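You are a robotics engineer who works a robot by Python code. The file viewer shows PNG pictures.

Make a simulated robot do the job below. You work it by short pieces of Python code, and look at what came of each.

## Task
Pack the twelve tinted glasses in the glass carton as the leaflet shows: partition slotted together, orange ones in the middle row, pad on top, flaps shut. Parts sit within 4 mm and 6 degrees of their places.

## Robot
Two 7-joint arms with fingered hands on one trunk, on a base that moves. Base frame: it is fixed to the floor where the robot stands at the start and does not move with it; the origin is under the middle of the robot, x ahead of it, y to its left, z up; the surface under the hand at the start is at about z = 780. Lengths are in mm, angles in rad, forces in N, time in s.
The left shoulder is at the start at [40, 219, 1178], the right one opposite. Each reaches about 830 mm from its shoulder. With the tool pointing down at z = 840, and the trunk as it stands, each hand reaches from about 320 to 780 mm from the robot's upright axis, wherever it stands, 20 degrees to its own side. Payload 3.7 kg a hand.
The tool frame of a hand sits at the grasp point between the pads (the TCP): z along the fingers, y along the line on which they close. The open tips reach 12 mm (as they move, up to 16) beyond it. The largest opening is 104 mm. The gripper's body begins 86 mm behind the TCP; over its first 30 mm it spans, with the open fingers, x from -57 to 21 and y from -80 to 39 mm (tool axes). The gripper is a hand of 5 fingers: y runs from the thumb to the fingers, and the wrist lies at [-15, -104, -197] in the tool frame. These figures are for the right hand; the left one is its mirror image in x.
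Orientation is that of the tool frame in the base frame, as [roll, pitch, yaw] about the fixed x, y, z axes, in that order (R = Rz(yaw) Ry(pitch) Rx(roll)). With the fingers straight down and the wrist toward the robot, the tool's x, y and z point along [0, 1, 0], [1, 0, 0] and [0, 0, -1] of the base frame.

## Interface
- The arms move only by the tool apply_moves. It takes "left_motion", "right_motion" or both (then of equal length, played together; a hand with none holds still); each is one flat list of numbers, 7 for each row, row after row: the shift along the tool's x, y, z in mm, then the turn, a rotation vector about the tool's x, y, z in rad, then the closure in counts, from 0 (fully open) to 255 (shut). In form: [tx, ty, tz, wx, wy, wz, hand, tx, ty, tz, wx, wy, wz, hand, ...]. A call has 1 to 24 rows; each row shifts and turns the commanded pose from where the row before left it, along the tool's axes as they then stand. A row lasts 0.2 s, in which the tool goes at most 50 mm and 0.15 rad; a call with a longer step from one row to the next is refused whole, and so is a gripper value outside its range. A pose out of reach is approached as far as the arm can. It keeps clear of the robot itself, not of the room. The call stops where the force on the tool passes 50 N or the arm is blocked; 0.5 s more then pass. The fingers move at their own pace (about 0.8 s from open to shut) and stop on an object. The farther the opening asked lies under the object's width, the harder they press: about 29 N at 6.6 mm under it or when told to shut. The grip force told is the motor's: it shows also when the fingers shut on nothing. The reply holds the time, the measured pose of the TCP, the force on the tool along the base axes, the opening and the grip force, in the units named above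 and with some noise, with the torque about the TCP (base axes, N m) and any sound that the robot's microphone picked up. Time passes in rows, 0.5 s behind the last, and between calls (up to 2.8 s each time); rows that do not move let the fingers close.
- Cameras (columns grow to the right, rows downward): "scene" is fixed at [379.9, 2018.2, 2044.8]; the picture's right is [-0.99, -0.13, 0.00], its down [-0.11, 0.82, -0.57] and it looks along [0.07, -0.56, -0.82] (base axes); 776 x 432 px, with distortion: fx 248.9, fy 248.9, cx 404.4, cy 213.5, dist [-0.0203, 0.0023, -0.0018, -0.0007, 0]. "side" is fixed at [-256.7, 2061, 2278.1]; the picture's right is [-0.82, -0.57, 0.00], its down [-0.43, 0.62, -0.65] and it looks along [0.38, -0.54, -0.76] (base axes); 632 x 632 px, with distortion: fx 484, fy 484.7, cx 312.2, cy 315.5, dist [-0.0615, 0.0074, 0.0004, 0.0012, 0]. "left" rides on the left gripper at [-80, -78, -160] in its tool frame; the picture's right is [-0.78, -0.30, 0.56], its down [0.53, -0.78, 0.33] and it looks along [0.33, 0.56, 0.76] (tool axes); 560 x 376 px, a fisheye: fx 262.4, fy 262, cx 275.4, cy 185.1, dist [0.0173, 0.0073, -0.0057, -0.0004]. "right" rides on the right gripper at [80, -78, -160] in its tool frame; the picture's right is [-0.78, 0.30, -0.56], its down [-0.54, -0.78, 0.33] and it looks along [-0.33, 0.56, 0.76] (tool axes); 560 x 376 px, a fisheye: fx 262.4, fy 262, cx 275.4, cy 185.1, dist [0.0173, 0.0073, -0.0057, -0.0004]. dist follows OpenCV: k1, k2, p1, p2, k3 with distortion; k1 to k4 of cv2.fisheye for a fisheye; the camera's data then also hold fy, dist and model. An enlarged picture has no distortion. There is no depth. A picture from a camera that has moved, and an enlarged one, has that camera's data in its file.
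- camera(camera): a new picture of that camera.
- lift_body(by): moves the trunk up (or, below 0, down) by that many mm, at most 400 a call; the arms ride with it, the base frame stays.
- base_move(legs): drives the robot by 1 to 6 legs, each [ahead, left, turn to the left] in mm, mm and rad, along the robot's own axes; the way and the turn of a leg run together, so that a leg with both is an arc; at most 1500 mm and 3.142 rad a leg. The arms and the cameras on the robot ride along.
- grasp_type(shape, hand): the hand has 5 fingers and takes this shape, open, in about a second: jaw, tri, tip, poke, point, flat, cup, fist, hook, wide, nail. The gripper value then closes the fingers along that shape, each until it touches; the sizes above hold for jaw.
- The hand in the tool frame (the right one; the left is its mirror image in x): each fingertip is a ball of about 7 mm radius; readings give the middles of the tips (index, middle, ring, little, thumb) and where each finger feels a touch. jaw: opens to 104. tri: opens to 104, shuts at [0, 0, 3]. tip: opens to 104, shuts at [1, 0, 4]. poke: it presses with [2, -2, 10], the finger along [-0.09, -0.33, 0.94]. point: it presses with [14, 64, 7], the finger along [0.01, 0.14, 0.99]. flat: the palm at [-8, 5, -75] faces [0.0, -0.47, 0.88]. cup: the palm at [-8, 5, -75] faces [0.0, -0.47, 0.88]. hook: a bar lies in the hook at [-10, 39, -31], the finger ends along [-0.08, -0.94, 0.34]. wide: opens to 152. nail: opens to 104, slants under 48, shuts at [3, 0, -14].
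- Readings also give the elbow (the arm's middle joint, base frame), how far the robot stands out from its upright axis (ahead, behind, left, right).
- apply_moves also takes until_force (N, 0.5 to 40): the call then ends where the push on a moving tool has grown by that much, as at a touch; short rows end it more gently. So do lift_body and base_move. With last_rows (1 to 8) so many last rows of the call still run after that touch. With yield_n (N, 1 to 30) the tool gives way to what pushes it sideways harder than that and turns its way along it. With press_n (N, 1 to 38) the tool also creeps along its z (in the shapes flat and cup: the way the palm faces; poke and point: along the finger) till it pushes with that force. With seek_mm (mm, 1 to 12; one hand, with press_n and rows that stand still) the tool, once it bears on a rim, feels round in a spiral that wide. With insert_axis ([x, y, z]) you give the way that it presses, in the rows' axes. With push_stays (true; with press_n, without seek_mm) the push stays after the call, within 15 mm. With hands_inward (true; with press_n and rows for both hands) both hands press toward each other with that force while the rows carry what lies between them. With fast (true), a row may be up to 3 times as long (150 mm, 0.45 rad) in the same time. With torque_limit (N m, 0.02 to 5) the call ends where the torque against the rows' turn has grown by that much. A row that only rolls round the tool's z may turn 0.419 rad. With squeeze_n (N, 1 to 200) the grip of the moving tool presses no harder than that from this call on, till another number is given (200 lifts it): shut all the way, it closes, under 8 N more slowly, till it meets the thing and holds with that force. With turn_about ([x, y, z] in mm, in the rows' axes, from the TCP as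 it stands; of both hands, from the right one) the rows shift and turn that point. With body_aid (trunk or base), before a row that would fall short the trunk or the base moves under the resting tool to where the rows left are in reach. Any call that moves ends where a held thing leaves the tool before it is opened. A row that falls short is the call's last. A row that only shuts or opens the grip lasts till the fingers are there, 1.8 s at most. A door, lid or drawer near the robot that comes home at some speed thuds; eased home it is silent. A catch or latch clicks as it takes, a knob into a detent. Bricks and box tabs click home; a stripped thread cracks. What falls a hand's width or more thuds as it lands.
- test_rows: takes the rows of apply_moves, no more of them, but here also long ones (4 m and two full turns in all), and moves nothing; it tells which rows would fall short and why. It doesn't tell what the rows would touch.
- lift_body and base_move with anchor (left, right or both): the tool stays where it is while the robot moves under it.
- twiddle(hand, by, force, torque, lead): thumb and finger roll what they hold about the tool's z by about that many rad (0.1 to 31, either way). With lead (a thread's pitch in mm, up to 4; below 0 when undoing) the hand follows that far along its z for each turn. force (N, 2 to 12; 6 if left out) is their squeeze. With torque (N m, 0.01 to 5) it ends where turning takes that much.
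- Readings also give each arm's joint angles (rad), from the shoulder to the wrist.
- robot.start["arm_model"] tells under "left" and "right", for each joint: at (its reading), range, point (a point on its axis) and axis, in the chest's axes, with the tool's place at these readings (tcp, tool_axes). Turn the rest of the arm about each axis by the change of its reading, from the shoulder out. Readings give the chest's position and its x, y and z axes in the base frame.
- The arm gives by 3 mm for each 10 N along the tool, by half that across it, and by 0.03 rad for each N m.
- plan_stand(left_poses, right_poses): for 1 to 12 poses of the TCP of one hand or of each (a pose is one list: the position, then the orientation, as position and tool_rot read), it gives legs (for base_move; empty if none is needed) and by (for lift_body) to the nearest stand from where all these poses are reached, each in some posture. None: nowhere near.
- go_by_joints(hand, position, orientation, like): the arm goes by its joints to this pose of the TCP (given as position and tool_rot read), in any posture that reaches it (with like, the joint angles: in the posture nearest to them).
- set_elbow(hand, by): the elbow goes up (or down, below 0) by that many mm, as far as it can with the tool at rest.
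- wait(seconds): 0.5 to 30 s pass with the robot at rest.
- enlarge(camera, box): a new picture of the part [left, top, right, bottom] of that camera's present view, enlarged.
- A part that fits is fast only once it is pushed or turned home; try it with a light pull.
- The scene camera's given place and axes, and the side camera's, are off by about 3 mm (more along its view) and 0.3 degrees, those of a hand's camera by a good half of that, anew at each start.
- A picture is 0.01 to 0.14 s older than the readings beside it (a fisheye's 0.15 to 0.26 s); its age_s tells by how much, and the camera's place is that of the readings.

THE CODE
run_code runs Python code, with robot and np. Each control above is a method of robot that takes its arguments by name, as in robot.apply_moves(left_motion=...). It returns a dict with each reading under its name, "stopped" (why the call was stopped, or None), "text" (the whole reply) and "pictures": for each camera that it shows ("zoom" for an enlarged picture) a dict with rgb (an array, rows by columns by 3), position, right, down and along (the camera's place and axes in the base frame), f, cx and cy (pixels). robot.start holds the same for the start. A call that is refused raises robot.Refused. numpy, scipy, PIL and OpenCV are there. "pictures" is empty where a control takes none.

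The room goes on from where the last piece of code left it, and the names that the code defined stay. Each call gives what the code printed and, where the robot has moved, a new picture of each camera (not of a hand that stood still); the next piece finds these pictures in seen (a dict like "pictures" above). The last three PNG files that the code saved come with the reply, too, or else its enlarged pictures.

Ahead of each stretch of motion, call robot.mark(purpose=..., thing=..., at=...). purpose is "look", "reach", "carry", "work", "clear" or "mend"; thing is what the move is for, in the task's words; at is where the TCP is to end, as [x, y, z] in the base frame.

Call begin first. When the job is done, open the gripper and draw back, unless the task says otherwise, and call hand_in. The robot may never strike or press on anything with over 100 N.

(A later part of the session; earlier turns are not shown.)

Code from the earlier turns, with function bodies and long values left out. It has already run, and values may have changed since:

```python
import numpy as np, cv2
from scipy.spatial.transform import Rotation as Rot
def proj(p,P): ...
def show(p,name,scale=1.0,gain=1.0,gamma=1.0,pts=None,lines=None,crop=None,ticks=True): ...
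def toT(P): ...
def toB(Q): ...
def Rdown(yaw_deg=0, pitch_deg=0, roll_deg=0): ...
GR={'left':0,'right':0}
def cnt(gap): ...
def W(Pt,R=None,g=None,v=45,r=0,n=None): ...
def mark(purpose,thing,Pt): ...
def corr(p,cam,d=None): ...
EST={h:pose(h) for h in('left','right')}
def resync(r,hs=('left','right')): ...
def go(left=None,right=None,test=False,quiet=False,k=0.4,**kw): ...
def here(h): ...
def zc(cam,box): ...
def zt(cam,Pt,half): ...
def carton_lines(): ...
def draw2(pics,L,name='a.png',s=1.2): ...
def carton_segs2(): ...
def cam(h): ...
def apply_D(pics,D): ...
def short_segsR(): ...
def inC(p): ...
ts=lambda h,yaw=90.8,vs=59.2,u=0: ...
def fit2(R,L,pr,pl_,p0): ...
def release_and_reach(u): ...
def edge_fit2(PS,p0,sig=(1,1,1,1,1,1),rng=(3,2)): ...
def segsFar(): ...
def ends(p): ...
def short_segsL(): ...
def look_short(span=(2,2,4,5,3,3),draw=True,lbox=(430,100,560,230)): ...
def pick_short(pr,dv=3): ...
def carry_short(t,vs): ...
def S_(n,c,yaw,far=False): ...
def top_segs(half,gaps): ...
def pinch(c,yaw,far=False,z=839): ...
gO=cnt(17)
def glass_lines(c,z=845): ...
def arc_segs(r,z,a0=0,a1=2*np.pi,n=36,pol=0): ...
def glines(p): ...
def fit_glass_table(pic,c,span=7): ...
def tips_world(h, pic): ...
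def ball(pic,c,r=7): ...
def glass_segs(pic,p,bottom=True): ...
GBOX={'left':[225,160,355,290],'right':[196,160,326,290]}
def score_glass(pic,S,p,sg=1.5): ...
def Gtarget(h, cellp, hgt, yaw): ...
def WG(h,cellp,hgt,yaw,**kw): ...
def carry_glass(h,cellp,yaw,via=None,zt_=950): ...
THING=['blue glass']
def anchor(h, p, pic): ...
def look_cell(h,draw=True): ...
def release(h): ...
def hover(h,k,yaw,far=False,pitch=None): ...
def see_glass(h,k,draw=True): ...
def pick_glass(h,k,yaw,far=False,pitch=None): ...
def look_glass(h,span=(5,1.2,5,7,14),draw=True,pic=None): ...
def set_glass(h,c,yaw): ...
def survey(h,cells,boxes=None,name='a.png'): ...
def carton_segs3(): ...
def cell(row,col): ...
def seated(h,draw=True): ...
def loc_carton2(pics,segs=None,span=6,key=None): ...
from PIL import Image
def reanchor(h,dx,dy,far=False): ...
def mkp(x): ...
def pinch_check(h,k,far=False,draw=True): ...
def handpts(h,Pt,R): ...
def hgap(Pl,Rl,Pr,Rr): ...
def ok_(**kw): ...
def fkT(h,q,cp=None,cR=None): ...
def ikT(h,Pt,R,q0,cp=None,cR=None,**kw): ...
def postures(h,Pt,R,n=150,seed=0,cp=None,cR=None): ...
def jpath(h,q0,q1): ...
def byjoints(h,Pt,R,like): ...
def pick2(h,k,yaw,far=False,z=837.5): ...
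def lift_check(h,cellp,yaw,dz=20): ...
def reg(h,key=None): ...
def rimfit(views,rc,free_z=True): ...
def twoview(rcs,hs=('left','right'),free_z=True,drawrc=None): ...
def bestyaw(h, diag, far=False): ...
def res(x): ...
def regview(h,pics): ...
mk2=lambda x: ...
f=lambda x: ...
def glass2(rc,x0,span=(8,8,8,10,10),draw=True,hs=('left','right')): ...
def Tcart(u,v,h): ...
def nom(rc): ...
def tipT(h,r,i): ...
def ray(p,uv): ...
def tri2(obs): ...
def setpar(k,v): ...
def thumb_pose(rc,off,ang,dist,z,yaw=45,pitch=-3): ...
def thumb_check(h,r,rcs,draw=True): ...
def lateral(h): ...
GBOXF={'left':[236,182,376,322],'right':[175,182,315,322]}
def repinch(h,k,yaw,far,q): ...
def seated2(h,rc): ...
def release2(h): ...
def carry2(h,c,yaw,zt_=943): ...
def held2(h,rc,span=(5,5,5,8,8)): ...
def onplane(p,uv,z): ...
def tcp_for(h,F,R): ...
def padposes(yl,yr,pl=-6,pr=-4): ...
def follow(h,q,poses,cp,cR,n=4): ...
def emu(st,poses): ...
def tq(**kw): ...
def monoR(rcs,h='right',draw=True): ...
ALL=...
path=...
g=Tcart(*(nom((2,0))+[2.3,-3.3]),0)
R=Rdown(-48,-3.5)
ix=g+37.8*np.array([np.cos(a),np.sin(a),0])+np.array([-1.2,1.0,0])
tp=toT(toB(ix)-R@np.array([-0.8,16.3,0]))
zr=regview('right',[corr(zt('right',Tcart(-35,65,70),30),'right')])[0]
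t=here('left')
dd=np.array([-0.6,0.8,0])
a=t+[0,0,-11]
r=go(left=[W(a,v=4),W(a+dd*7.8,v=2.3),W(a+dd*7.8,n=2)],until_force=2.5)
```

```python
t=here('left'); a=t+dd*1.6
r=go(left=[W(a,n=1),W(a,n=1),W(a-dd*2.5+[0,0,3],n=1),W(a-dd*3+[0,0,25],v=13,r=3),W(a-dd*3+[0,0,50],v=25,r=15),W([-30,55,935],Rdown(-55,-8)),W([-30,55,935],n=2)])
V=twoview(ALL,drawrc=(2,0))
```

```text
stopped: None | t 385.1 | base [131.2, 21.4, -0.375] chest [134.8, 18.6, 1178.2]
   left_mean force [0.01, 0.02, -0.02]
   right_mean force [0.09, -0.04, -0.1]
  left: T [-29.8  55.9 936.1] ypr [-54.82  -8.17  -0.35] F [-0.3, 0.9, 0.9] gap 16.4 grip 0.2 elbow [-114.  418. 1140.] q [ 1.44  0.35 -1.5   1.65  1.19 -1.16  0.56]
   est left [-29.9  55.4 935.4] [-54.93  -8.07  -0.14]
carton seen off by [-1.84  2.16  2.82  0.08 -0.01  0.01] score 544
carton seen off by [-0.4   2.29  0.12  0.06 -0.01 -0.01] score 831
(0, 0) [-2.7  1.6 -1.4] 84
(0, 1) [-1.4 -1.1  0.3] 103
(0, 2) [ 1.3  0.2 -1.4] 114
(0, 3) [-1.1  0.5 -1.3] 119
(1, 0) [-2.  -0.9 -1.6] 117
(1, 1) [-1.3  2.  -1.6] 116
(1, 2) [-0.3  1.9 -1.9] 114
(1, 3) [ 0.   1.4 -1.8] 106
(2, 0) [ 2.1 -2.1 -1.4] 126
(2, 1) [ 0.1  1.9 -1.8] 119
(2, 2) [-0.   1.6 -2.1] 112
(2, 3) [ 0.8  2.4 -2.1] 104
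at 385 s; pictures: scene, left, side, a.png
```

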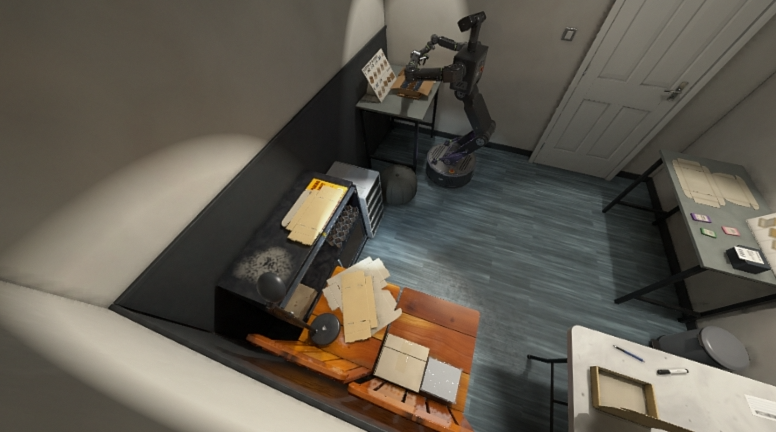

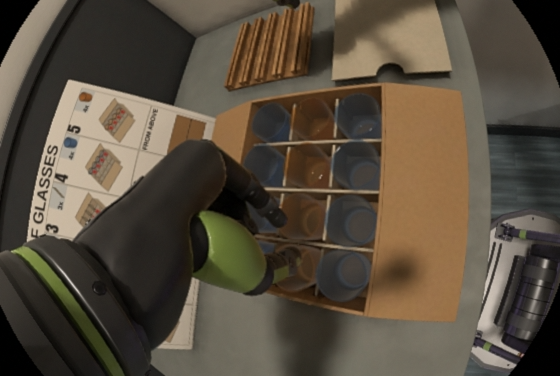

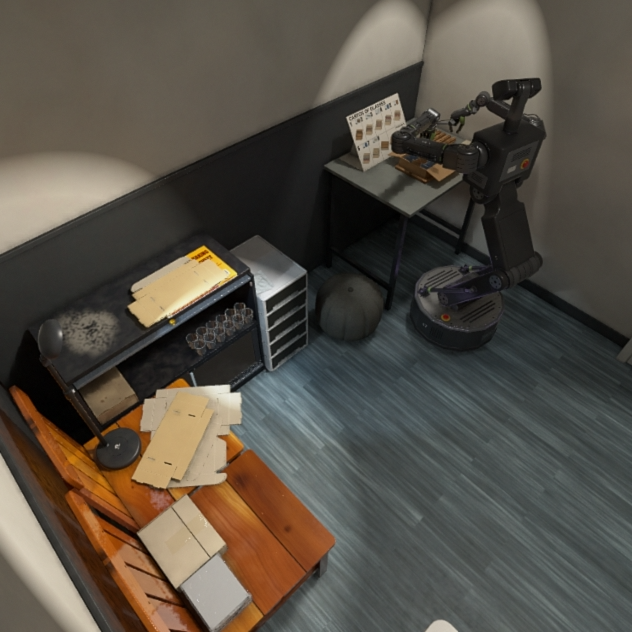

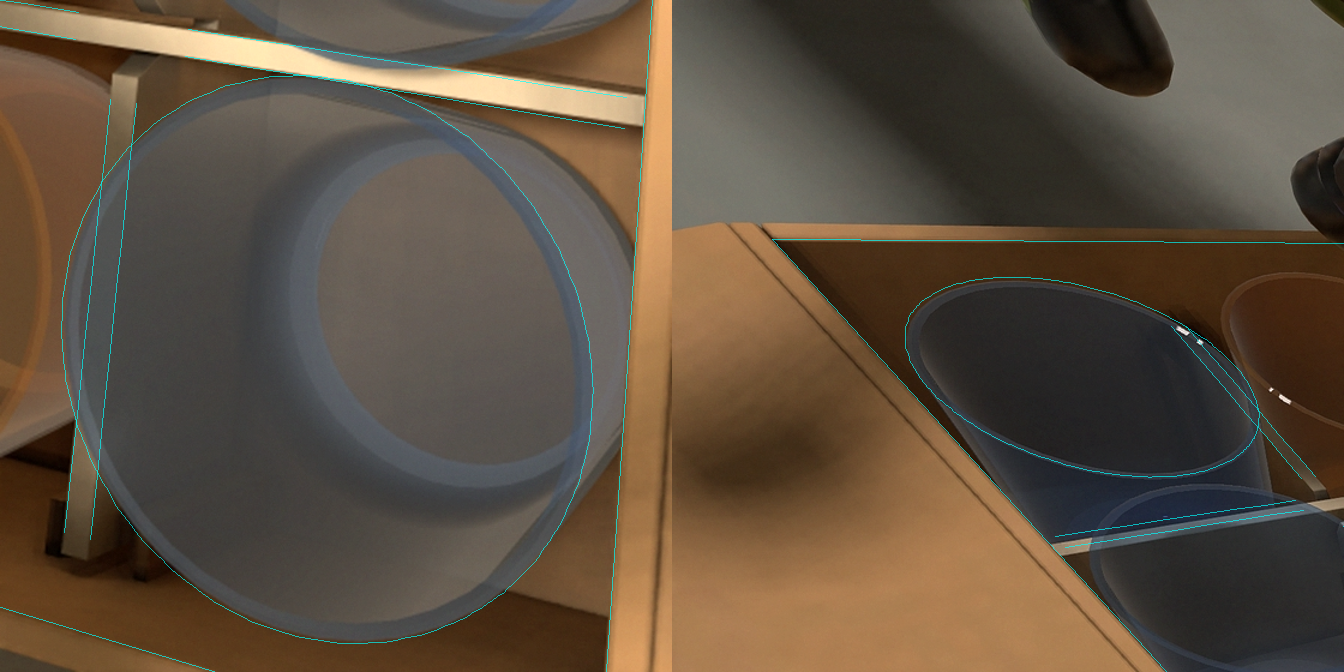

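```python
CC=[(86.7,116.7),(-86.7,116.7),(-86.7,-116.7),(86.7,-116.7)]
CV={}
for h in('left','right'):
    CV[h]=regview(h,[corr(zt(h,Tcart(u*0.93,v*0.95,66),26),h) for u,v in CC]); print(h,toT(CV[h][0]['position']).round(0))
def mosaic(P,Ls,name,s=0.8,gain=1.8):
    ims=[]
    for p in P:
        im=np.clip(p['rgb']*gain,0,255).astype(np.uint8).copy()
        for L in Ls:
            uv=proj(p,L); cv2.polylines(im,[np.round(uv*16).astype(np.int32)],False,(0,255,255),1,cv2.LINE_AA,4)
        ims.append(cv2.resize(im,None,fx=s,fy=s,interpolation=cv2.INTER_AREA))
    n=(len(ims)+1)//2; ims+=[ims[0]*0]*(2*n-len(ims)); Image.fromarray(np.vstack([np.hstack(ims[:n]),np.hstack(ims[n:])])).save(name)
mosaic(CV['left'],carton_lines()[:1],'a.png',s=1); mosaic(CV['right'],carton_lines()[:1],'b.png',s=1,gain=2.3)
```

```text
carton seen off by [-1.83  2.18  2.78  0.08 -0.01  0.01] score 543
left [-124.   51. 1100.]
carton seen off by [-0.39  2.31  0.13  0.05 -0.01 -0.01] score 833
right [-120. -156. 1095.]
at 385 s; pictures: a.png, b.png
```

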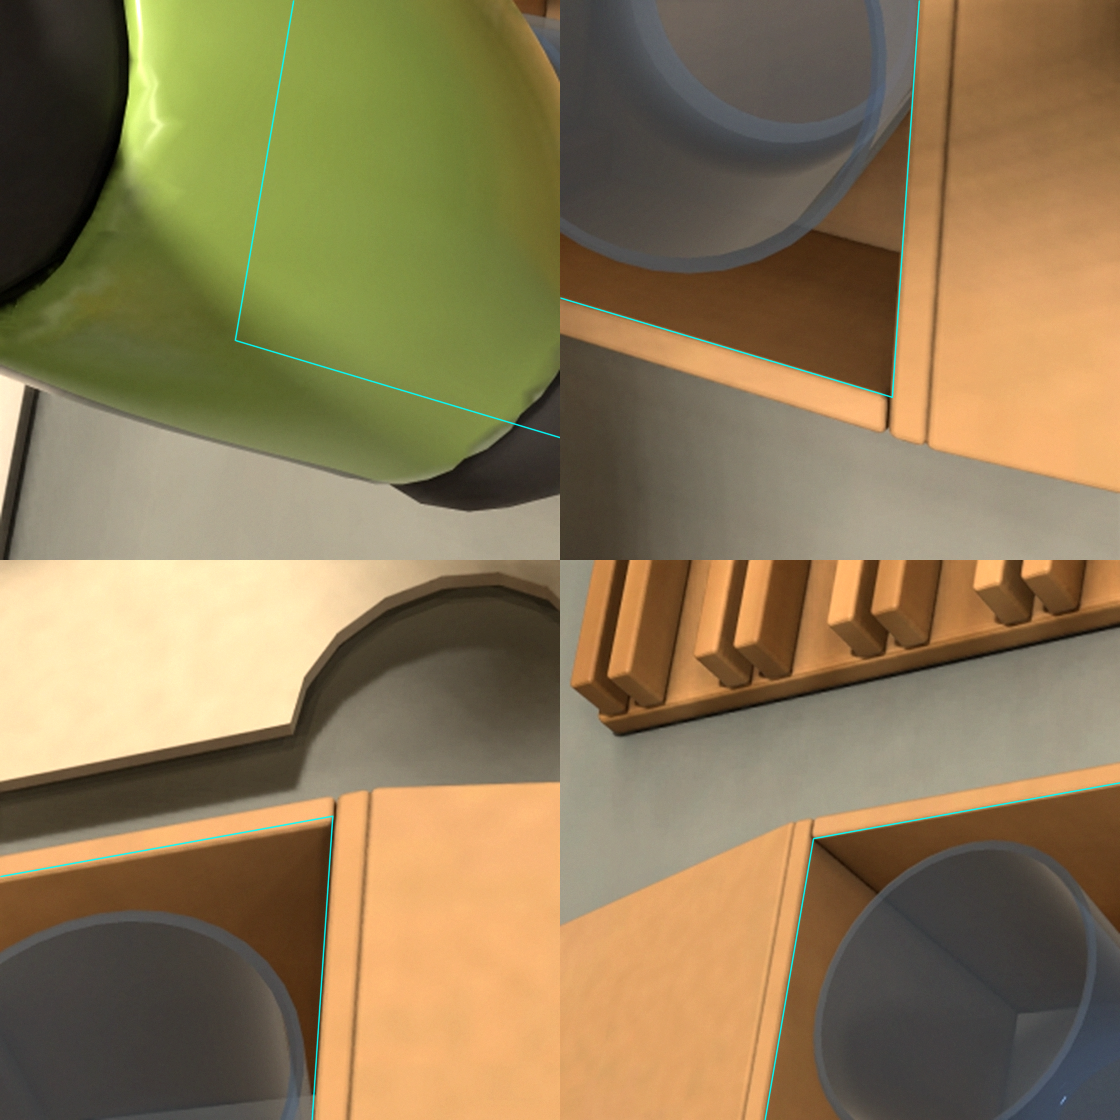

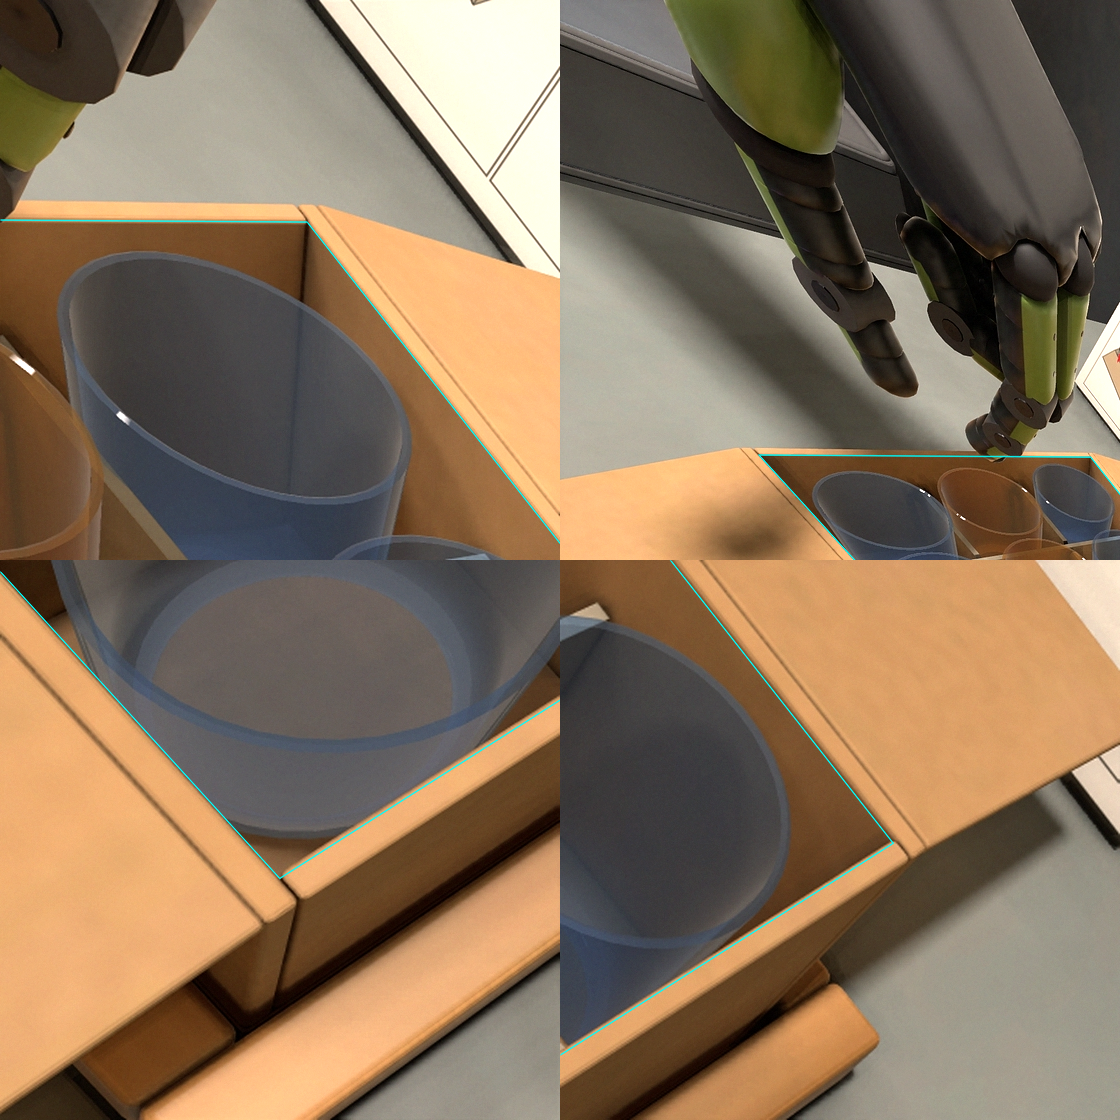

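```python
setpar('c_u',3.7); setpar('c_v',1.3)
g=Tcart(*(nom((2,0))+[2.1,-2.3]),0); R=Rdown(-48,-3.5); a=np.radians(-46)
ix=g+36.8*np.array([np.cos(a),np.sin(a),0])+np.array([-1.0,0.3,0]); tp=toT(toB(ix)-R@np.array([-0.8,15.5,0])); tp[2]=854.5
mark('mend',THING[0],tp+dd*8)
r=go(left=[W(tp+[0,0,35],R,v=25,r=10),W(tp+[0,0,10],v=12),W(tp,v=5),W(tp,n=2)],until_force=2.5)
o=thumb_check('left',r,[(2,0),(2,1)])
zr=regview('right',[corr(zt('right',Tcart(-35,65,62),24),'right')])[0]; show(zr,'b.png',1.2,gain=2.2)
```

```text
stopped: None | t 389.1 | base [131.2, 21.4, -0.375] chest [134.7, 17.2, 1180.5]
   left_mean force [0.02, 0.23, 0.01]
   right_mean force [0.33, 0.12, -0.26]
  left: T [-39.   74.1 852.7] ypr [-48.06  -3.59   0.11] F [0.2, -0.4, 0.1] gap 16.4 grip 0.1 elbow [-128.  440. 1089.] q [ 1.26  0.42 -1.59  1.74  0.86 -1.04  0.81]
   est left [-38.7  73.4 853.8] [-48.02  -3.53   0.05]
carton seen off by [-2.35  0.11  2.07 -0.09  0.01  0.  ] score 260
thumb in carton [-51.   83.7  65.6] index [-29.4  60.4  62.2]
(2, 0) [ 1.8 -2.3] 57 thumb dist 6.4
(2, 1) [-0.3  2.1] 63 thumb dist 52.8
carton seen off by [ 1.02 -0.79  0.75 -0.08 -0.02 -0.01] score 811
at 389 s; pictures: scene, left, side, a.png, b.png
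```

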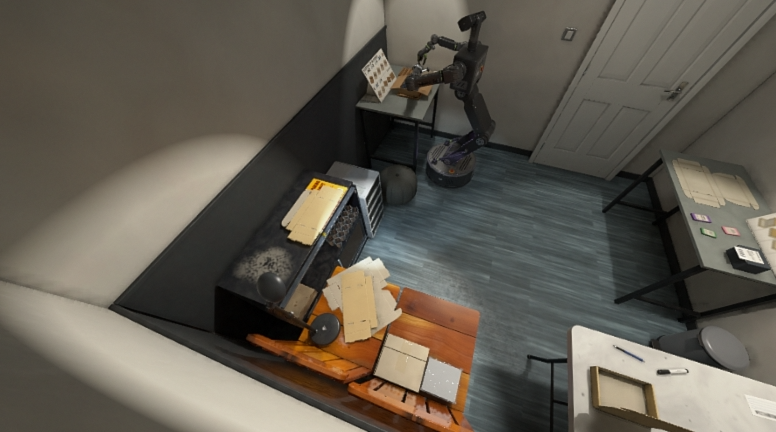

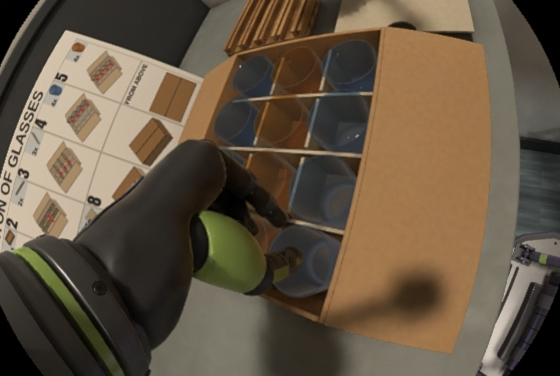

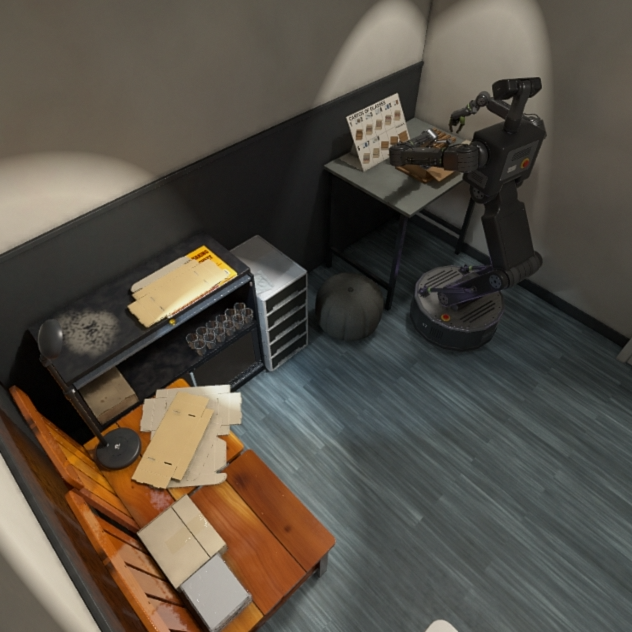

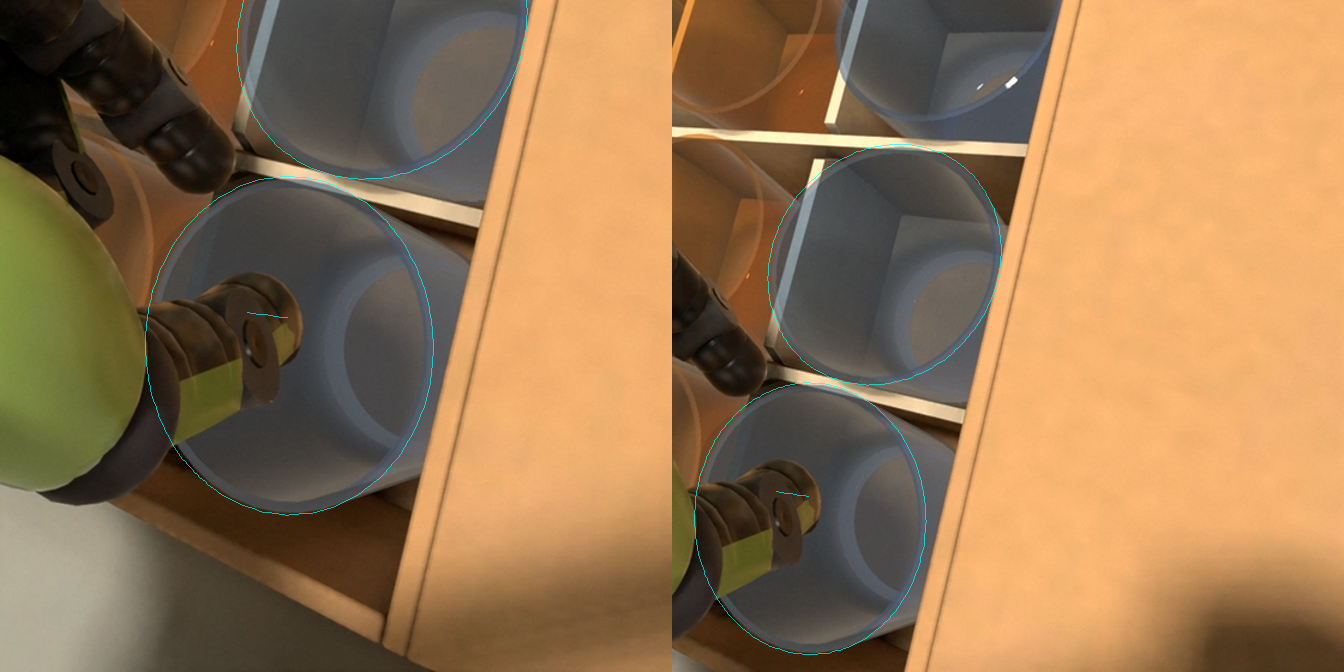

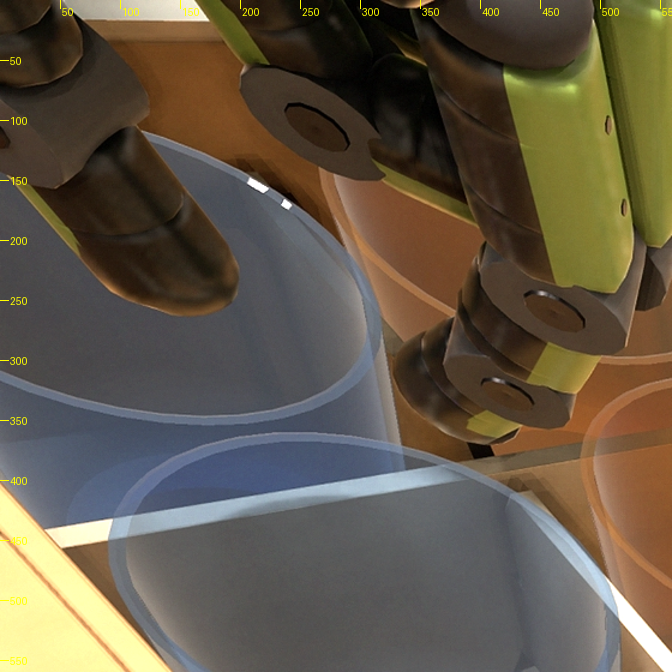

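```python
setpar('c_u',4.2); setpar('c_v',0.3)
t=here('left'); dd=np.array([-0.66,0.75,0])
r=go(left=[W(t+dd*4.8,v=3),W(t+dd*10+[0,0,-3.6],v=1.6),W(t+dd*10+[0,0,-3.6],n=2)],until_force=2.5)
o=thumb_check('left',r,[(2,0),(2,1)])
```

```text
stopped: None | t 390.9 | base [131.2, 21.4, -0.375] chest [134.8, 17.2, 1180.5]
   left_mean force [0.15, -0.39, -0.26]
   left_touch [[0.3, 10.5, 3.2], None, None, None, None]
   right_mean force [0.18, -0.09, 0.19]
  left: T [-45.3  81.3 849.5] ypr [-48.07  -3.59   0.  ] F [0.8, -0.7, 0.2] gap 16.3 grip 0.1 elbow [-128.  449. 1088.] q [ 1.25  0.44 -1.59  1.78  0.83 -1.04  0.83]
   est left [-45.3  81.1 849.9] [-4.804e+01 -3.560e+00  3.000e-02]
carton seen off by [-2.42  0.8   2.34 -0.14  0.01 -0.  ] score 206
thumb in carton [-58.   91.7  61.4] index [-36.4  68.4  58.1]
(2, 0) [-1.7  1.8] 46 thumb dist 2.8
(2, 1) [-0.3  2.1] 63 thumb dist 60.1
at 391 s; pictures: scene, left, side, a.png
```

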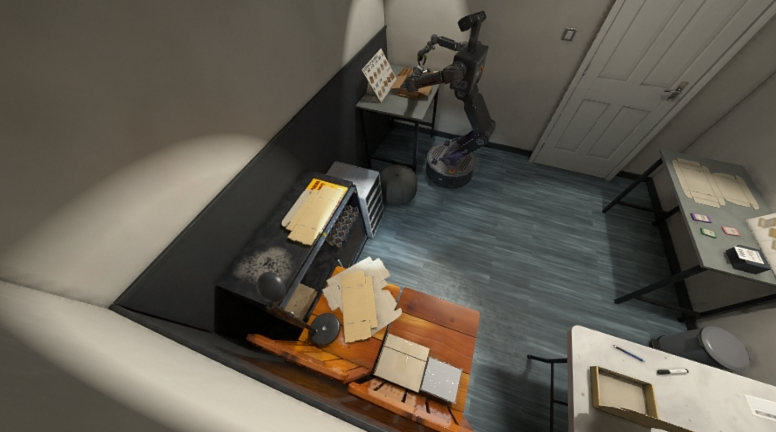

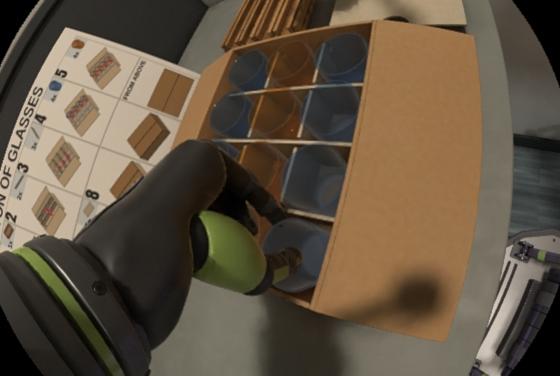

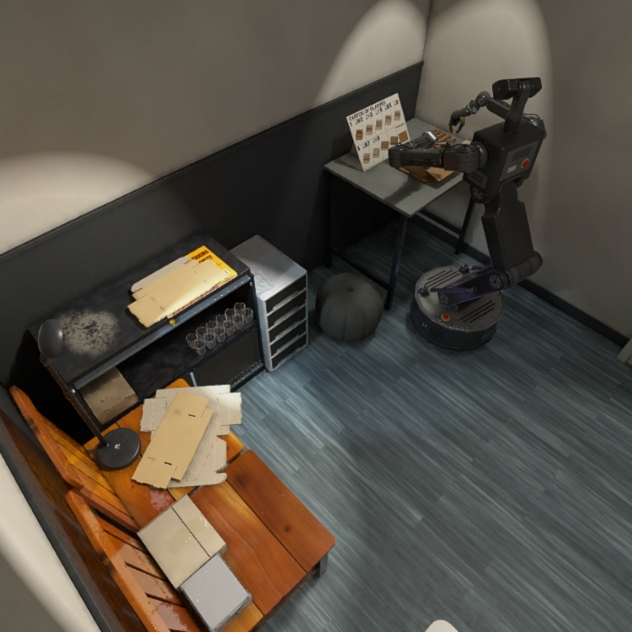

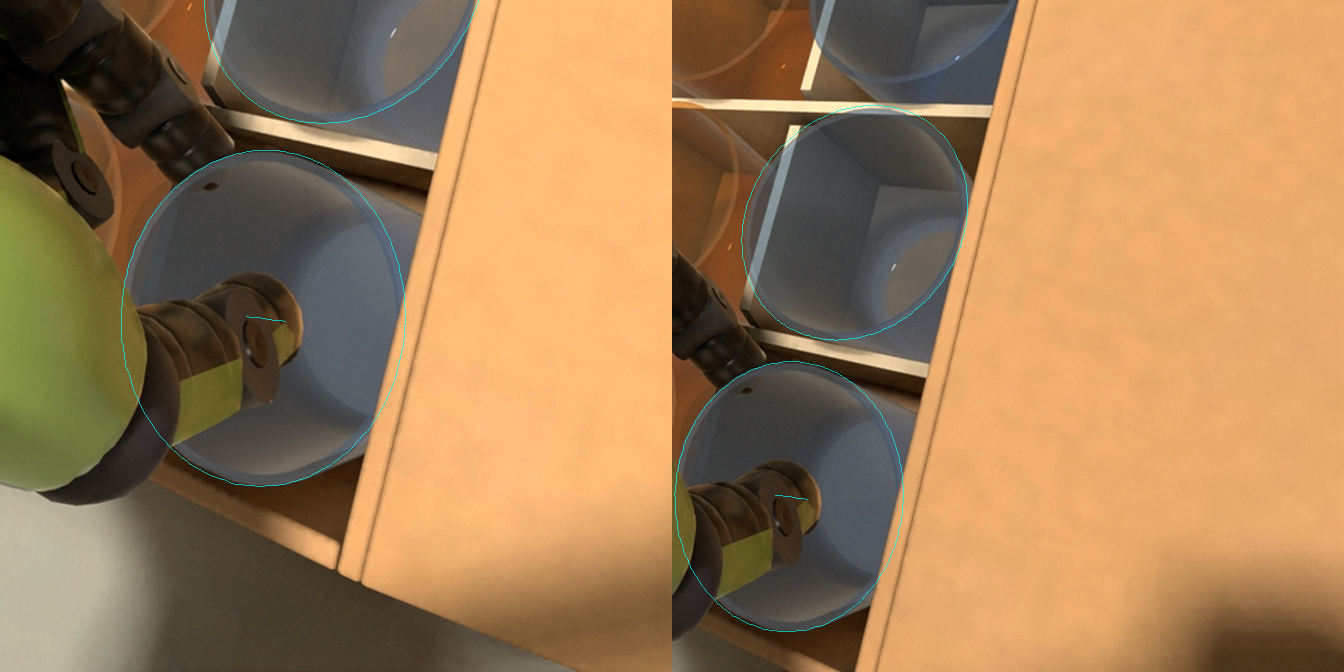

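```python
t=here('left'); mark('clear',THING[0],[-50,40,935])
r=go(left=[W(t-dd*4.5+[0,0,3],n=2),W(t-dd*5+[0,0,25],v=13,r=3),W(t-dd*5+[0,0,50],v=25,r=15),W([-50,40,935],Rdown(-60,-7)),W([-50,40,935],n=2)])
V=twoview(ALL,drawrc=(2,0))
```

```text
stopped: None | t 393.2 | base [131.2, 21.4, -0.375] chest [134.4, 18.6, 1178.1]
   left_mean force [-0.28, -0.03, -0.04]
   right_mean force [-0.34, 0.01, -0.08]
  left: T [-51.4  39.9 934.4] ypr [-60.37  -7.08   0.12] F [-0.6, -0.9, 0.8] gap 16.1 grip 0.1 elbow [-110.  410. 1141.] q [ 1.44  0.32 -1.51  1.68  1.19 -1.14  0.53]
   est left [-50.6  40.  934.8] [-6.015e+01 -7.030e+00  5.000e-02]
carton seen off by [-1.1  -0.44  2.38 -0.03 -0.02  0.  ] score 482
carton seen off by [ 0.52 -0.31  0.8  -0.06 -0.01 -0.01] score 830
(0, 0) [-2.4  2.1 -1.7] 91
(0, 1) [ 0.2  0.7 -2.1] 89
(0, 2) [ 1.2  0.1 -1.1] 104
(0, 3) [-1.1  0.5 -1.2] 123
(1, 0) [-1.9 -0.7 -1.8] 100
(1, 1) [-1.4  1.7 -1.2] 113
(1, 2) [-0.3  1.7 -1.5] 112
(1, 3) [-0.1  1.2 -1.4] 114
(2, 0) [ 0.2  0.2 -1.4] 125
(2, 1) [-0.   1.8 -1.6] 119
(2, 2) [-0.1  1.3 -1.7] 116
(2, 3) [ 0.8  2.2 -1.6] 115
at 393 s; pictures: scene, left, side, a.png
```

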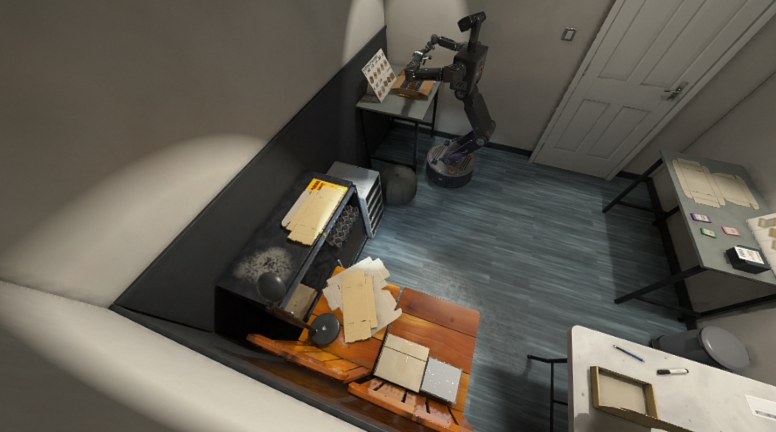

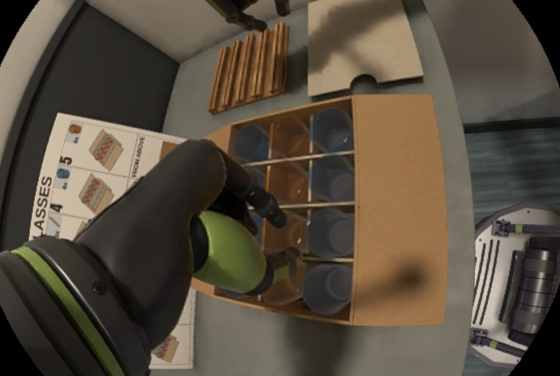

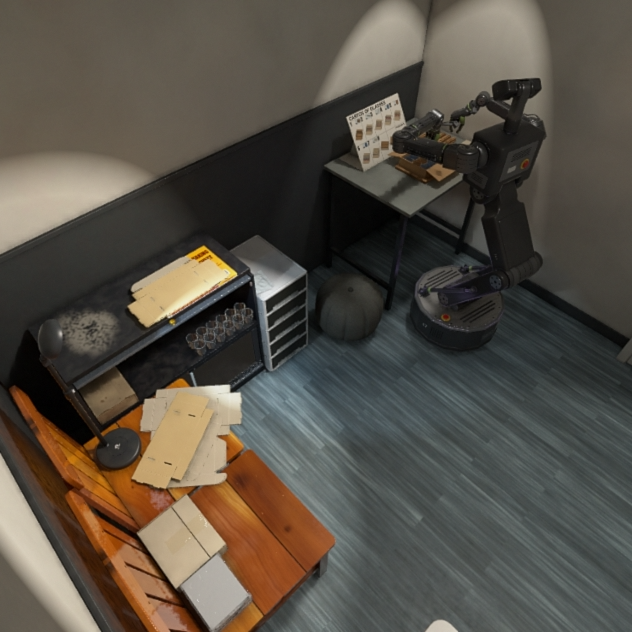

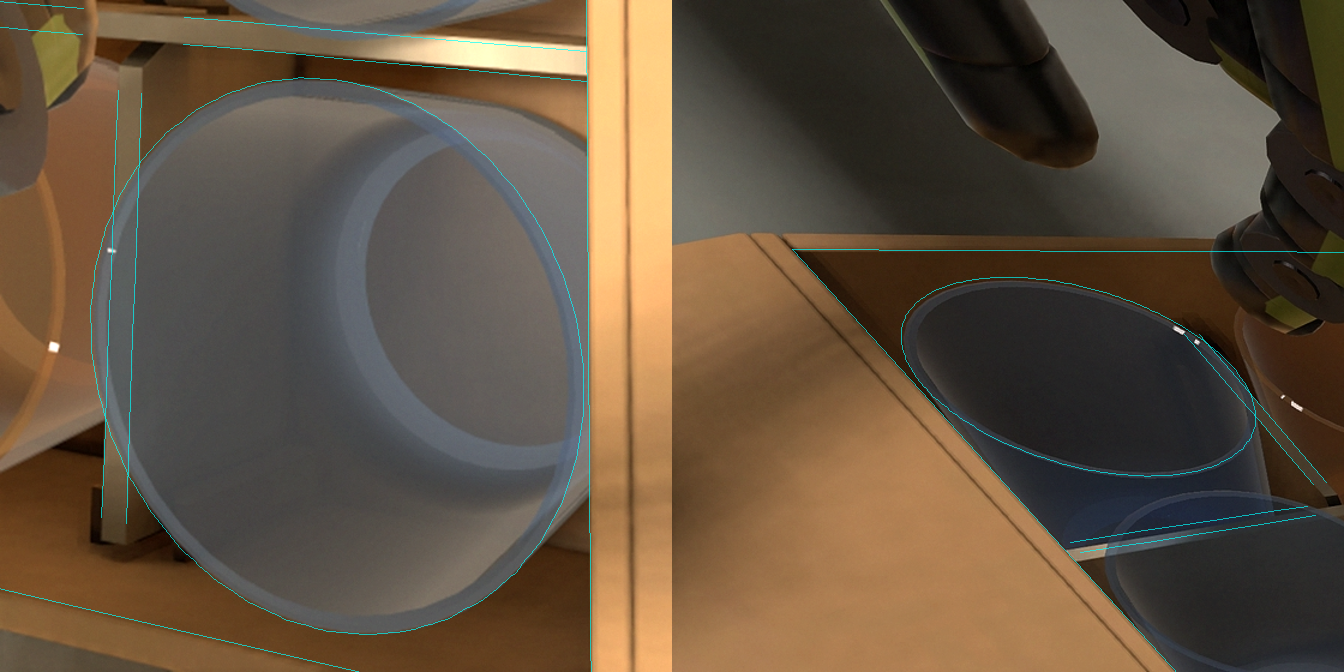

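```python
a=zc('left',[70,110,200,240]); b=zc('right',[190,0,370,130]); c=zt('side',[255,80,880],45)
Image.fromarray(np.clip(b['rgb']*1.7,0,255).astype(np.uint8)).save('a.png'); Image.fromarray(np.clip(c['rgb']*1.1,0,255).astype(np.uint8)).resize((1000,1000),Image.LANCZOS).save('b.png')
```

```text
at 393 s; pictures: a.png, b.png
```

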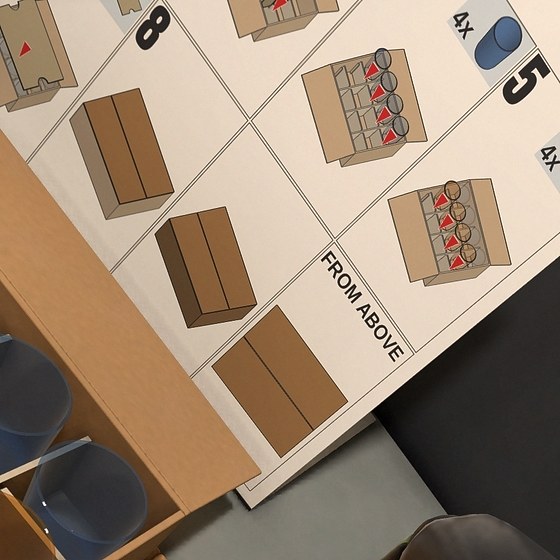

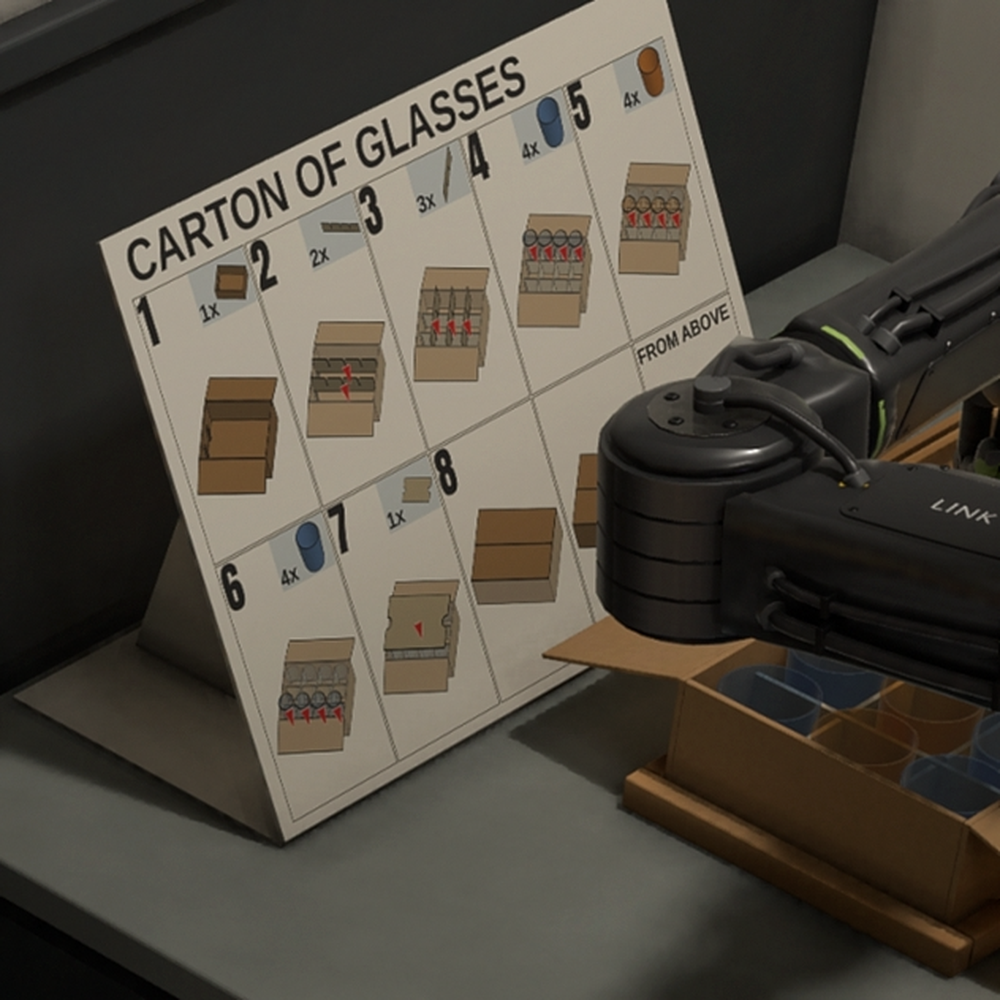

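```python
THING[0]='pad'; mark('reach','pad',tcp_for('right',[-84,-389,797],Rdown(-62,-5)))
r=robot.grasp_type(shape='point',hand='right'); resync(r)
r=robot.grasp_type(shape='point',hand='left'); resync(r); GR['left']=0; GR['right']=0
print(r['left_fingertips'],r['right_fingertips'],r['left_finger_gap'],r['right_finger_gap'])
a=zt('right',here('left')+[10,-25,40],60); b=zt('left',here('right')+[20,10,20],50)
Image.fromarray(np.clip(np.hstack([a['rgb'],b['rgb']])*1.9,0,255).astype(np.uint8)).save('a.png')
```

```text
[[-13.7, 66.4, -1.1], [9.9, -7.6, -51.5], [25.5, -10.7, -58.8], [36.7, -10.2, -61.7], [-17.6, 33.0, -26.6]] [[13.3, 62.4, -0.4], [-10.5, -6.7, -57.2], [-24.9, -9.8, -62.5], [-36.7, -9.2, -67.1], [17.6, 31.1, -26.8]] 0.0 96.2
at 396 s; pictures: scene, right, left, side, a.png
```

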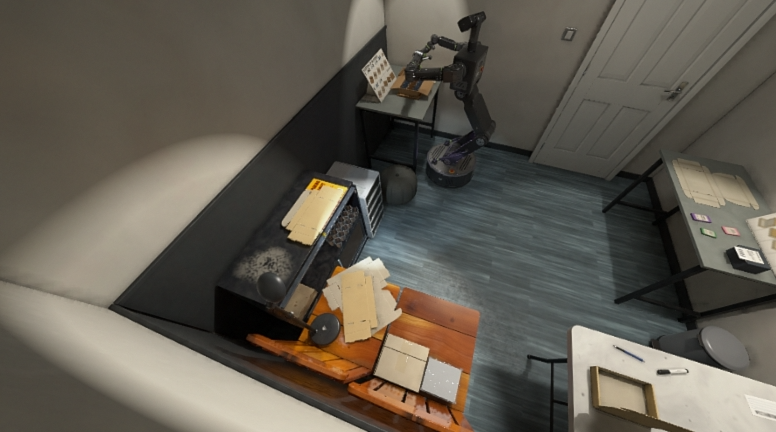

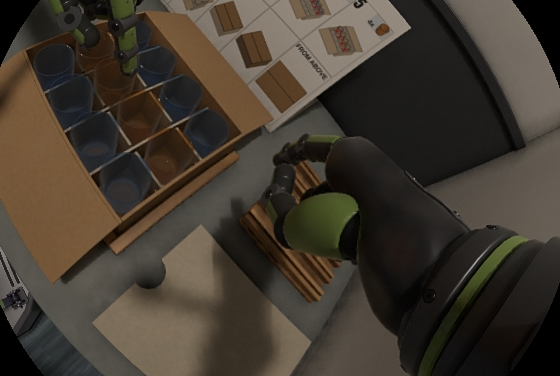

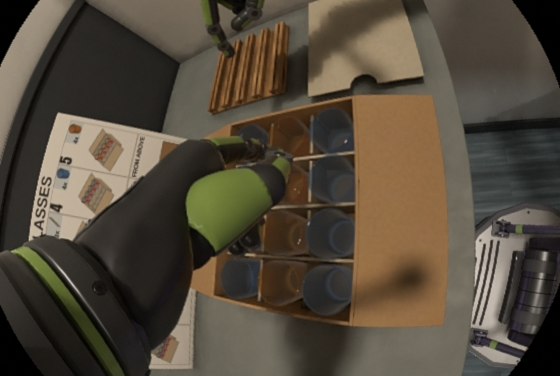

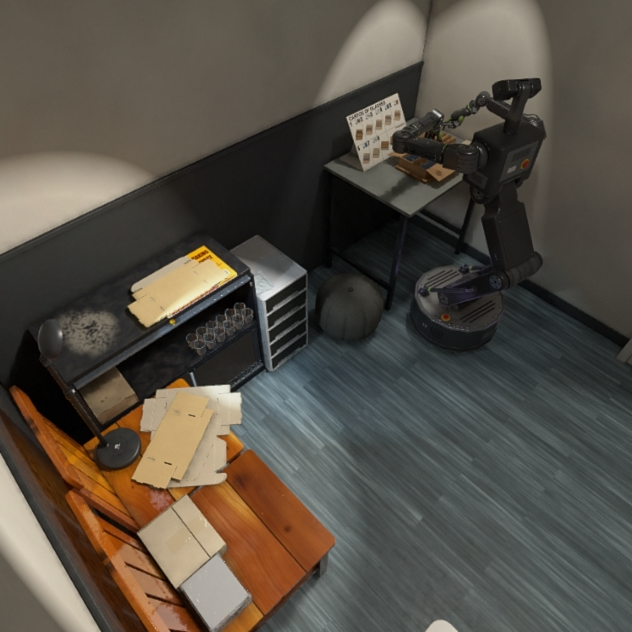

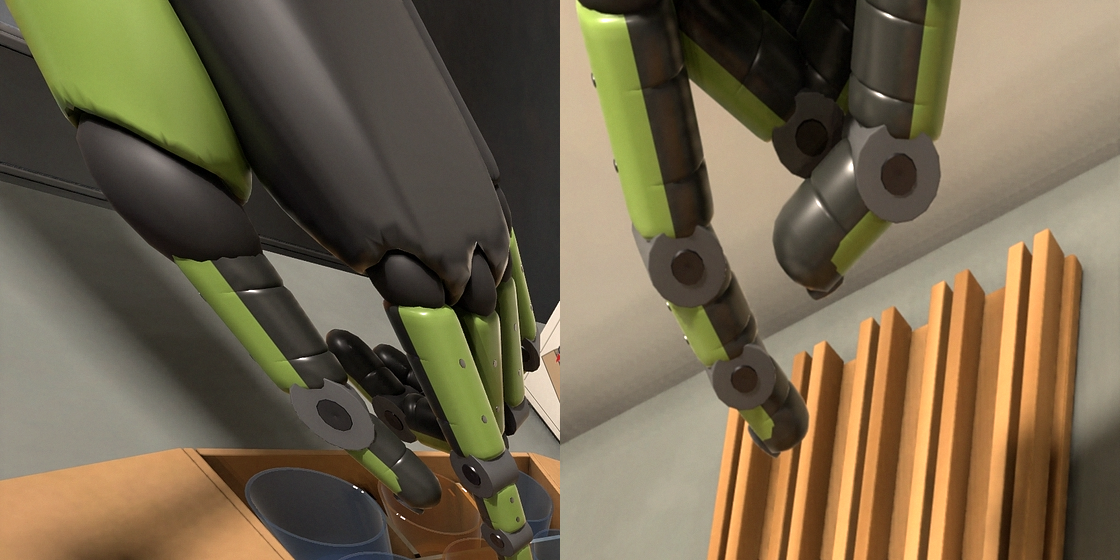

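```python
Rg=Rdown(-8,0,0); TPAD=np.array([-35,-181.5,806.])
for ro in(6,-6):
    Rx=Rdown(-8,0,ro); print(ro,[round(float((Rx@np.array(p))[2]),1) for p in([6,40,7],[-11,40,8],[-28,40,4],[0,-40,6])])
mark('reach','pad',TPAD)
r=robot.grasp_type(shape='jaw',hand='right'); resync(r); GR['right']=0
print(r['right_fingertips'],r['right_finger_gap'],cnt(82),cnt(17))
print('gap to left',[round(hgap(here('left'),EST['left'][1],TPAD+[0,0,z],Rg)) for z in(0,40,100)])
ok_(right=[W(TPAD+[0,0,90],Rg),W(TPAD),W(TPAD+[0,0,100]),W([56,104,906]),W([56,104,868],Rdown(-8,-5,-2))])
```

```text
6 [-6.3, -9.1, -6.9, -6.0]
-6 [-7.6, -6.8, -1.1, -6.0]
[[5.5, 58.2, 2.6], [-11.1, 50.9, 4.4], [-28.6, 53.7, 0.9], [-42.9, 48.1, -14.6], [0.3, -55.4, 2.9]] 91.4 54.0 213.0
gap to left [73, 70, 68]
17 rows; right hand would fall short: row 14, 15, 16, 17 (row 14: the arm would meet the other arm; short by 7.0 mm and 0.0 rad; the last pose is in reach with the trunk moved by -150.0 mm; with body_aid the robot looks for a place from which the rows are in reach)
right fingertips at the last pose, as now bent (base frame): [[723.0, -175.0, 862.0], [715.0, -191.0, 861.0], [711.0, -207.0, 865.0], [703.0, -219.0, 884.0], [612.0, -142.0, 873.0]]
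at 397 s; pictures: scene, right, side
```

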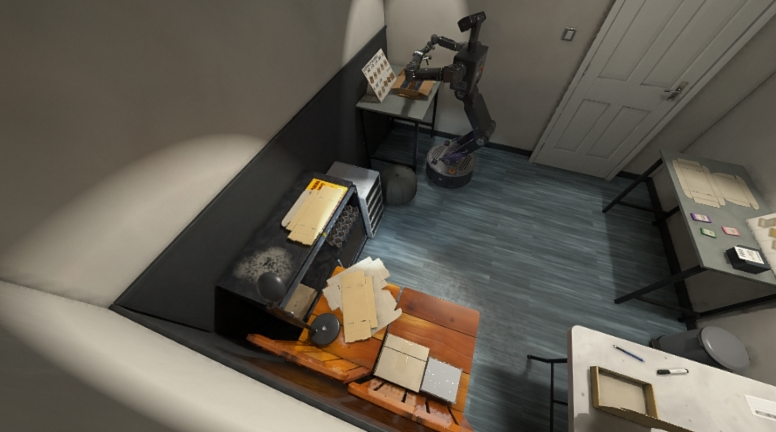

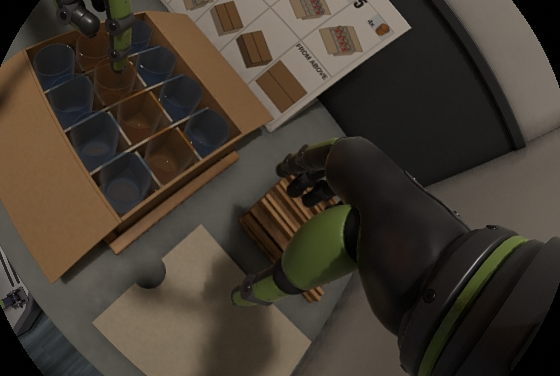

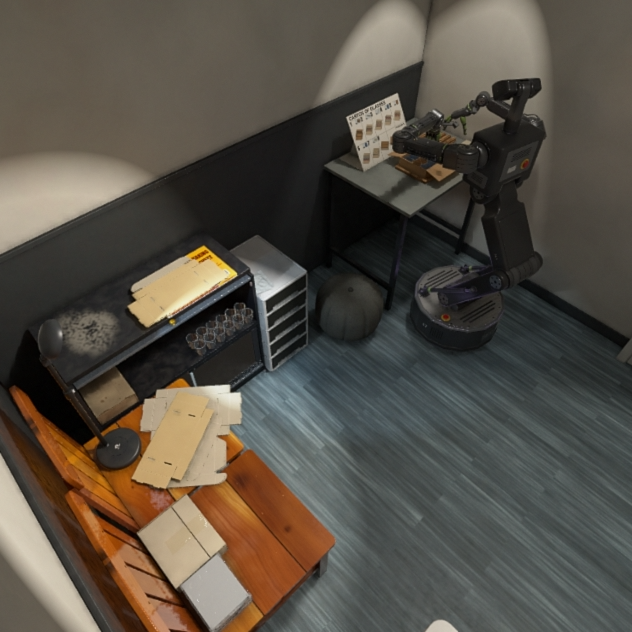

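```python
Rg=Rdown(-8,0,4.5)
path=[W(TPAD+[0,0,75],Rg,cnt(80),v=25,r=15),W(TPAD+[0,0,26],v=15),W(TPAD+[0,0,26],n=2)]
if ok_(right=path):
    r=go(right=path); print(r['right_fingertips'])
    print([tipT('right',r,i).round(1).tolist() for i in range(5)])
    pa=corr(zc('right',[190,130,390,330]),'right'); pb=corr(zt('left',[-40,-185,812],42),'left')
    pts=toB(np.array([tipT('right',r,i) for i in range(5)]))
    def padlines(c=(-84.7,-286.2,801),yaw=0,a=83.6,b=114,R=None,dz=0):
        n=[(-20*np.cos(t),b-20.5*np.sin(t)) for t in np.linspace(0,np.pi,9)]
        P=np.array([(-a,b)]+n+[(a,b),(a,-b)]+[(-x,-y) for x,y in n]+[(-a,-b),(-a,b)]); P=np.c_[P,np.full(len(P),dz)]
        R=Rot.from_euler('z',yaw,degrees=True).as_matrix() if R is None else R
        return [toB(P@R.T+np.array(c))]
    draw2([pa,pb],padlines()+[np.array([p,p-[0,0,26]]) for p in pts],'a.png',s=1.4)
```

```text
10 rows; every row is in reach
right fingertips at the last pose, as now bent (base frame): [[578.0, -437.0, 832.0], [571.0, -452.0, 829.0], [566.0, -469.0, 832.0], [557.0, -483.0, 848.0], [465.0, -403.0, 832.0]]
stopped: None | t 399.6 | base [131.2, 21.4, -0.375] chest [134.3, 18.9, 1178.1]
   left_mean force [-0.17, 0.12, 0.22]
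   right_mean force [-0.21, -0.21, -0.49]
  right: T [ -33.9 -181.8  833. ] ypr [-7.8   0.09  4.76] F [-0.4, -0.1, 0.4] gap 80.3 grip 0.0 elbow [-417. -303. 1013.] q [ 0.6   0.89 -0.73  1.78  0.71 -1.09  0.66]
   est right [ -34.6 -181.6  832.4] [-7.92  0.04  4.6 ]
[[6.2, 46.7, 4.4], [-11.4, 46.8, 3.7], [-27.0, 47.9, -0.1], [-43.2, 48.9, -14.9], [0.6, -48.3, 3.5]]
[[12.6, -181.6, 828.5], [10.3, -199.0, 827.8], [9.2, -214.9, 830.4], [7.8, -232.2, 843.8], [-82.3, -174.1, 828.9]]
at 400 s; pictures: scene, right, side, a.png
```

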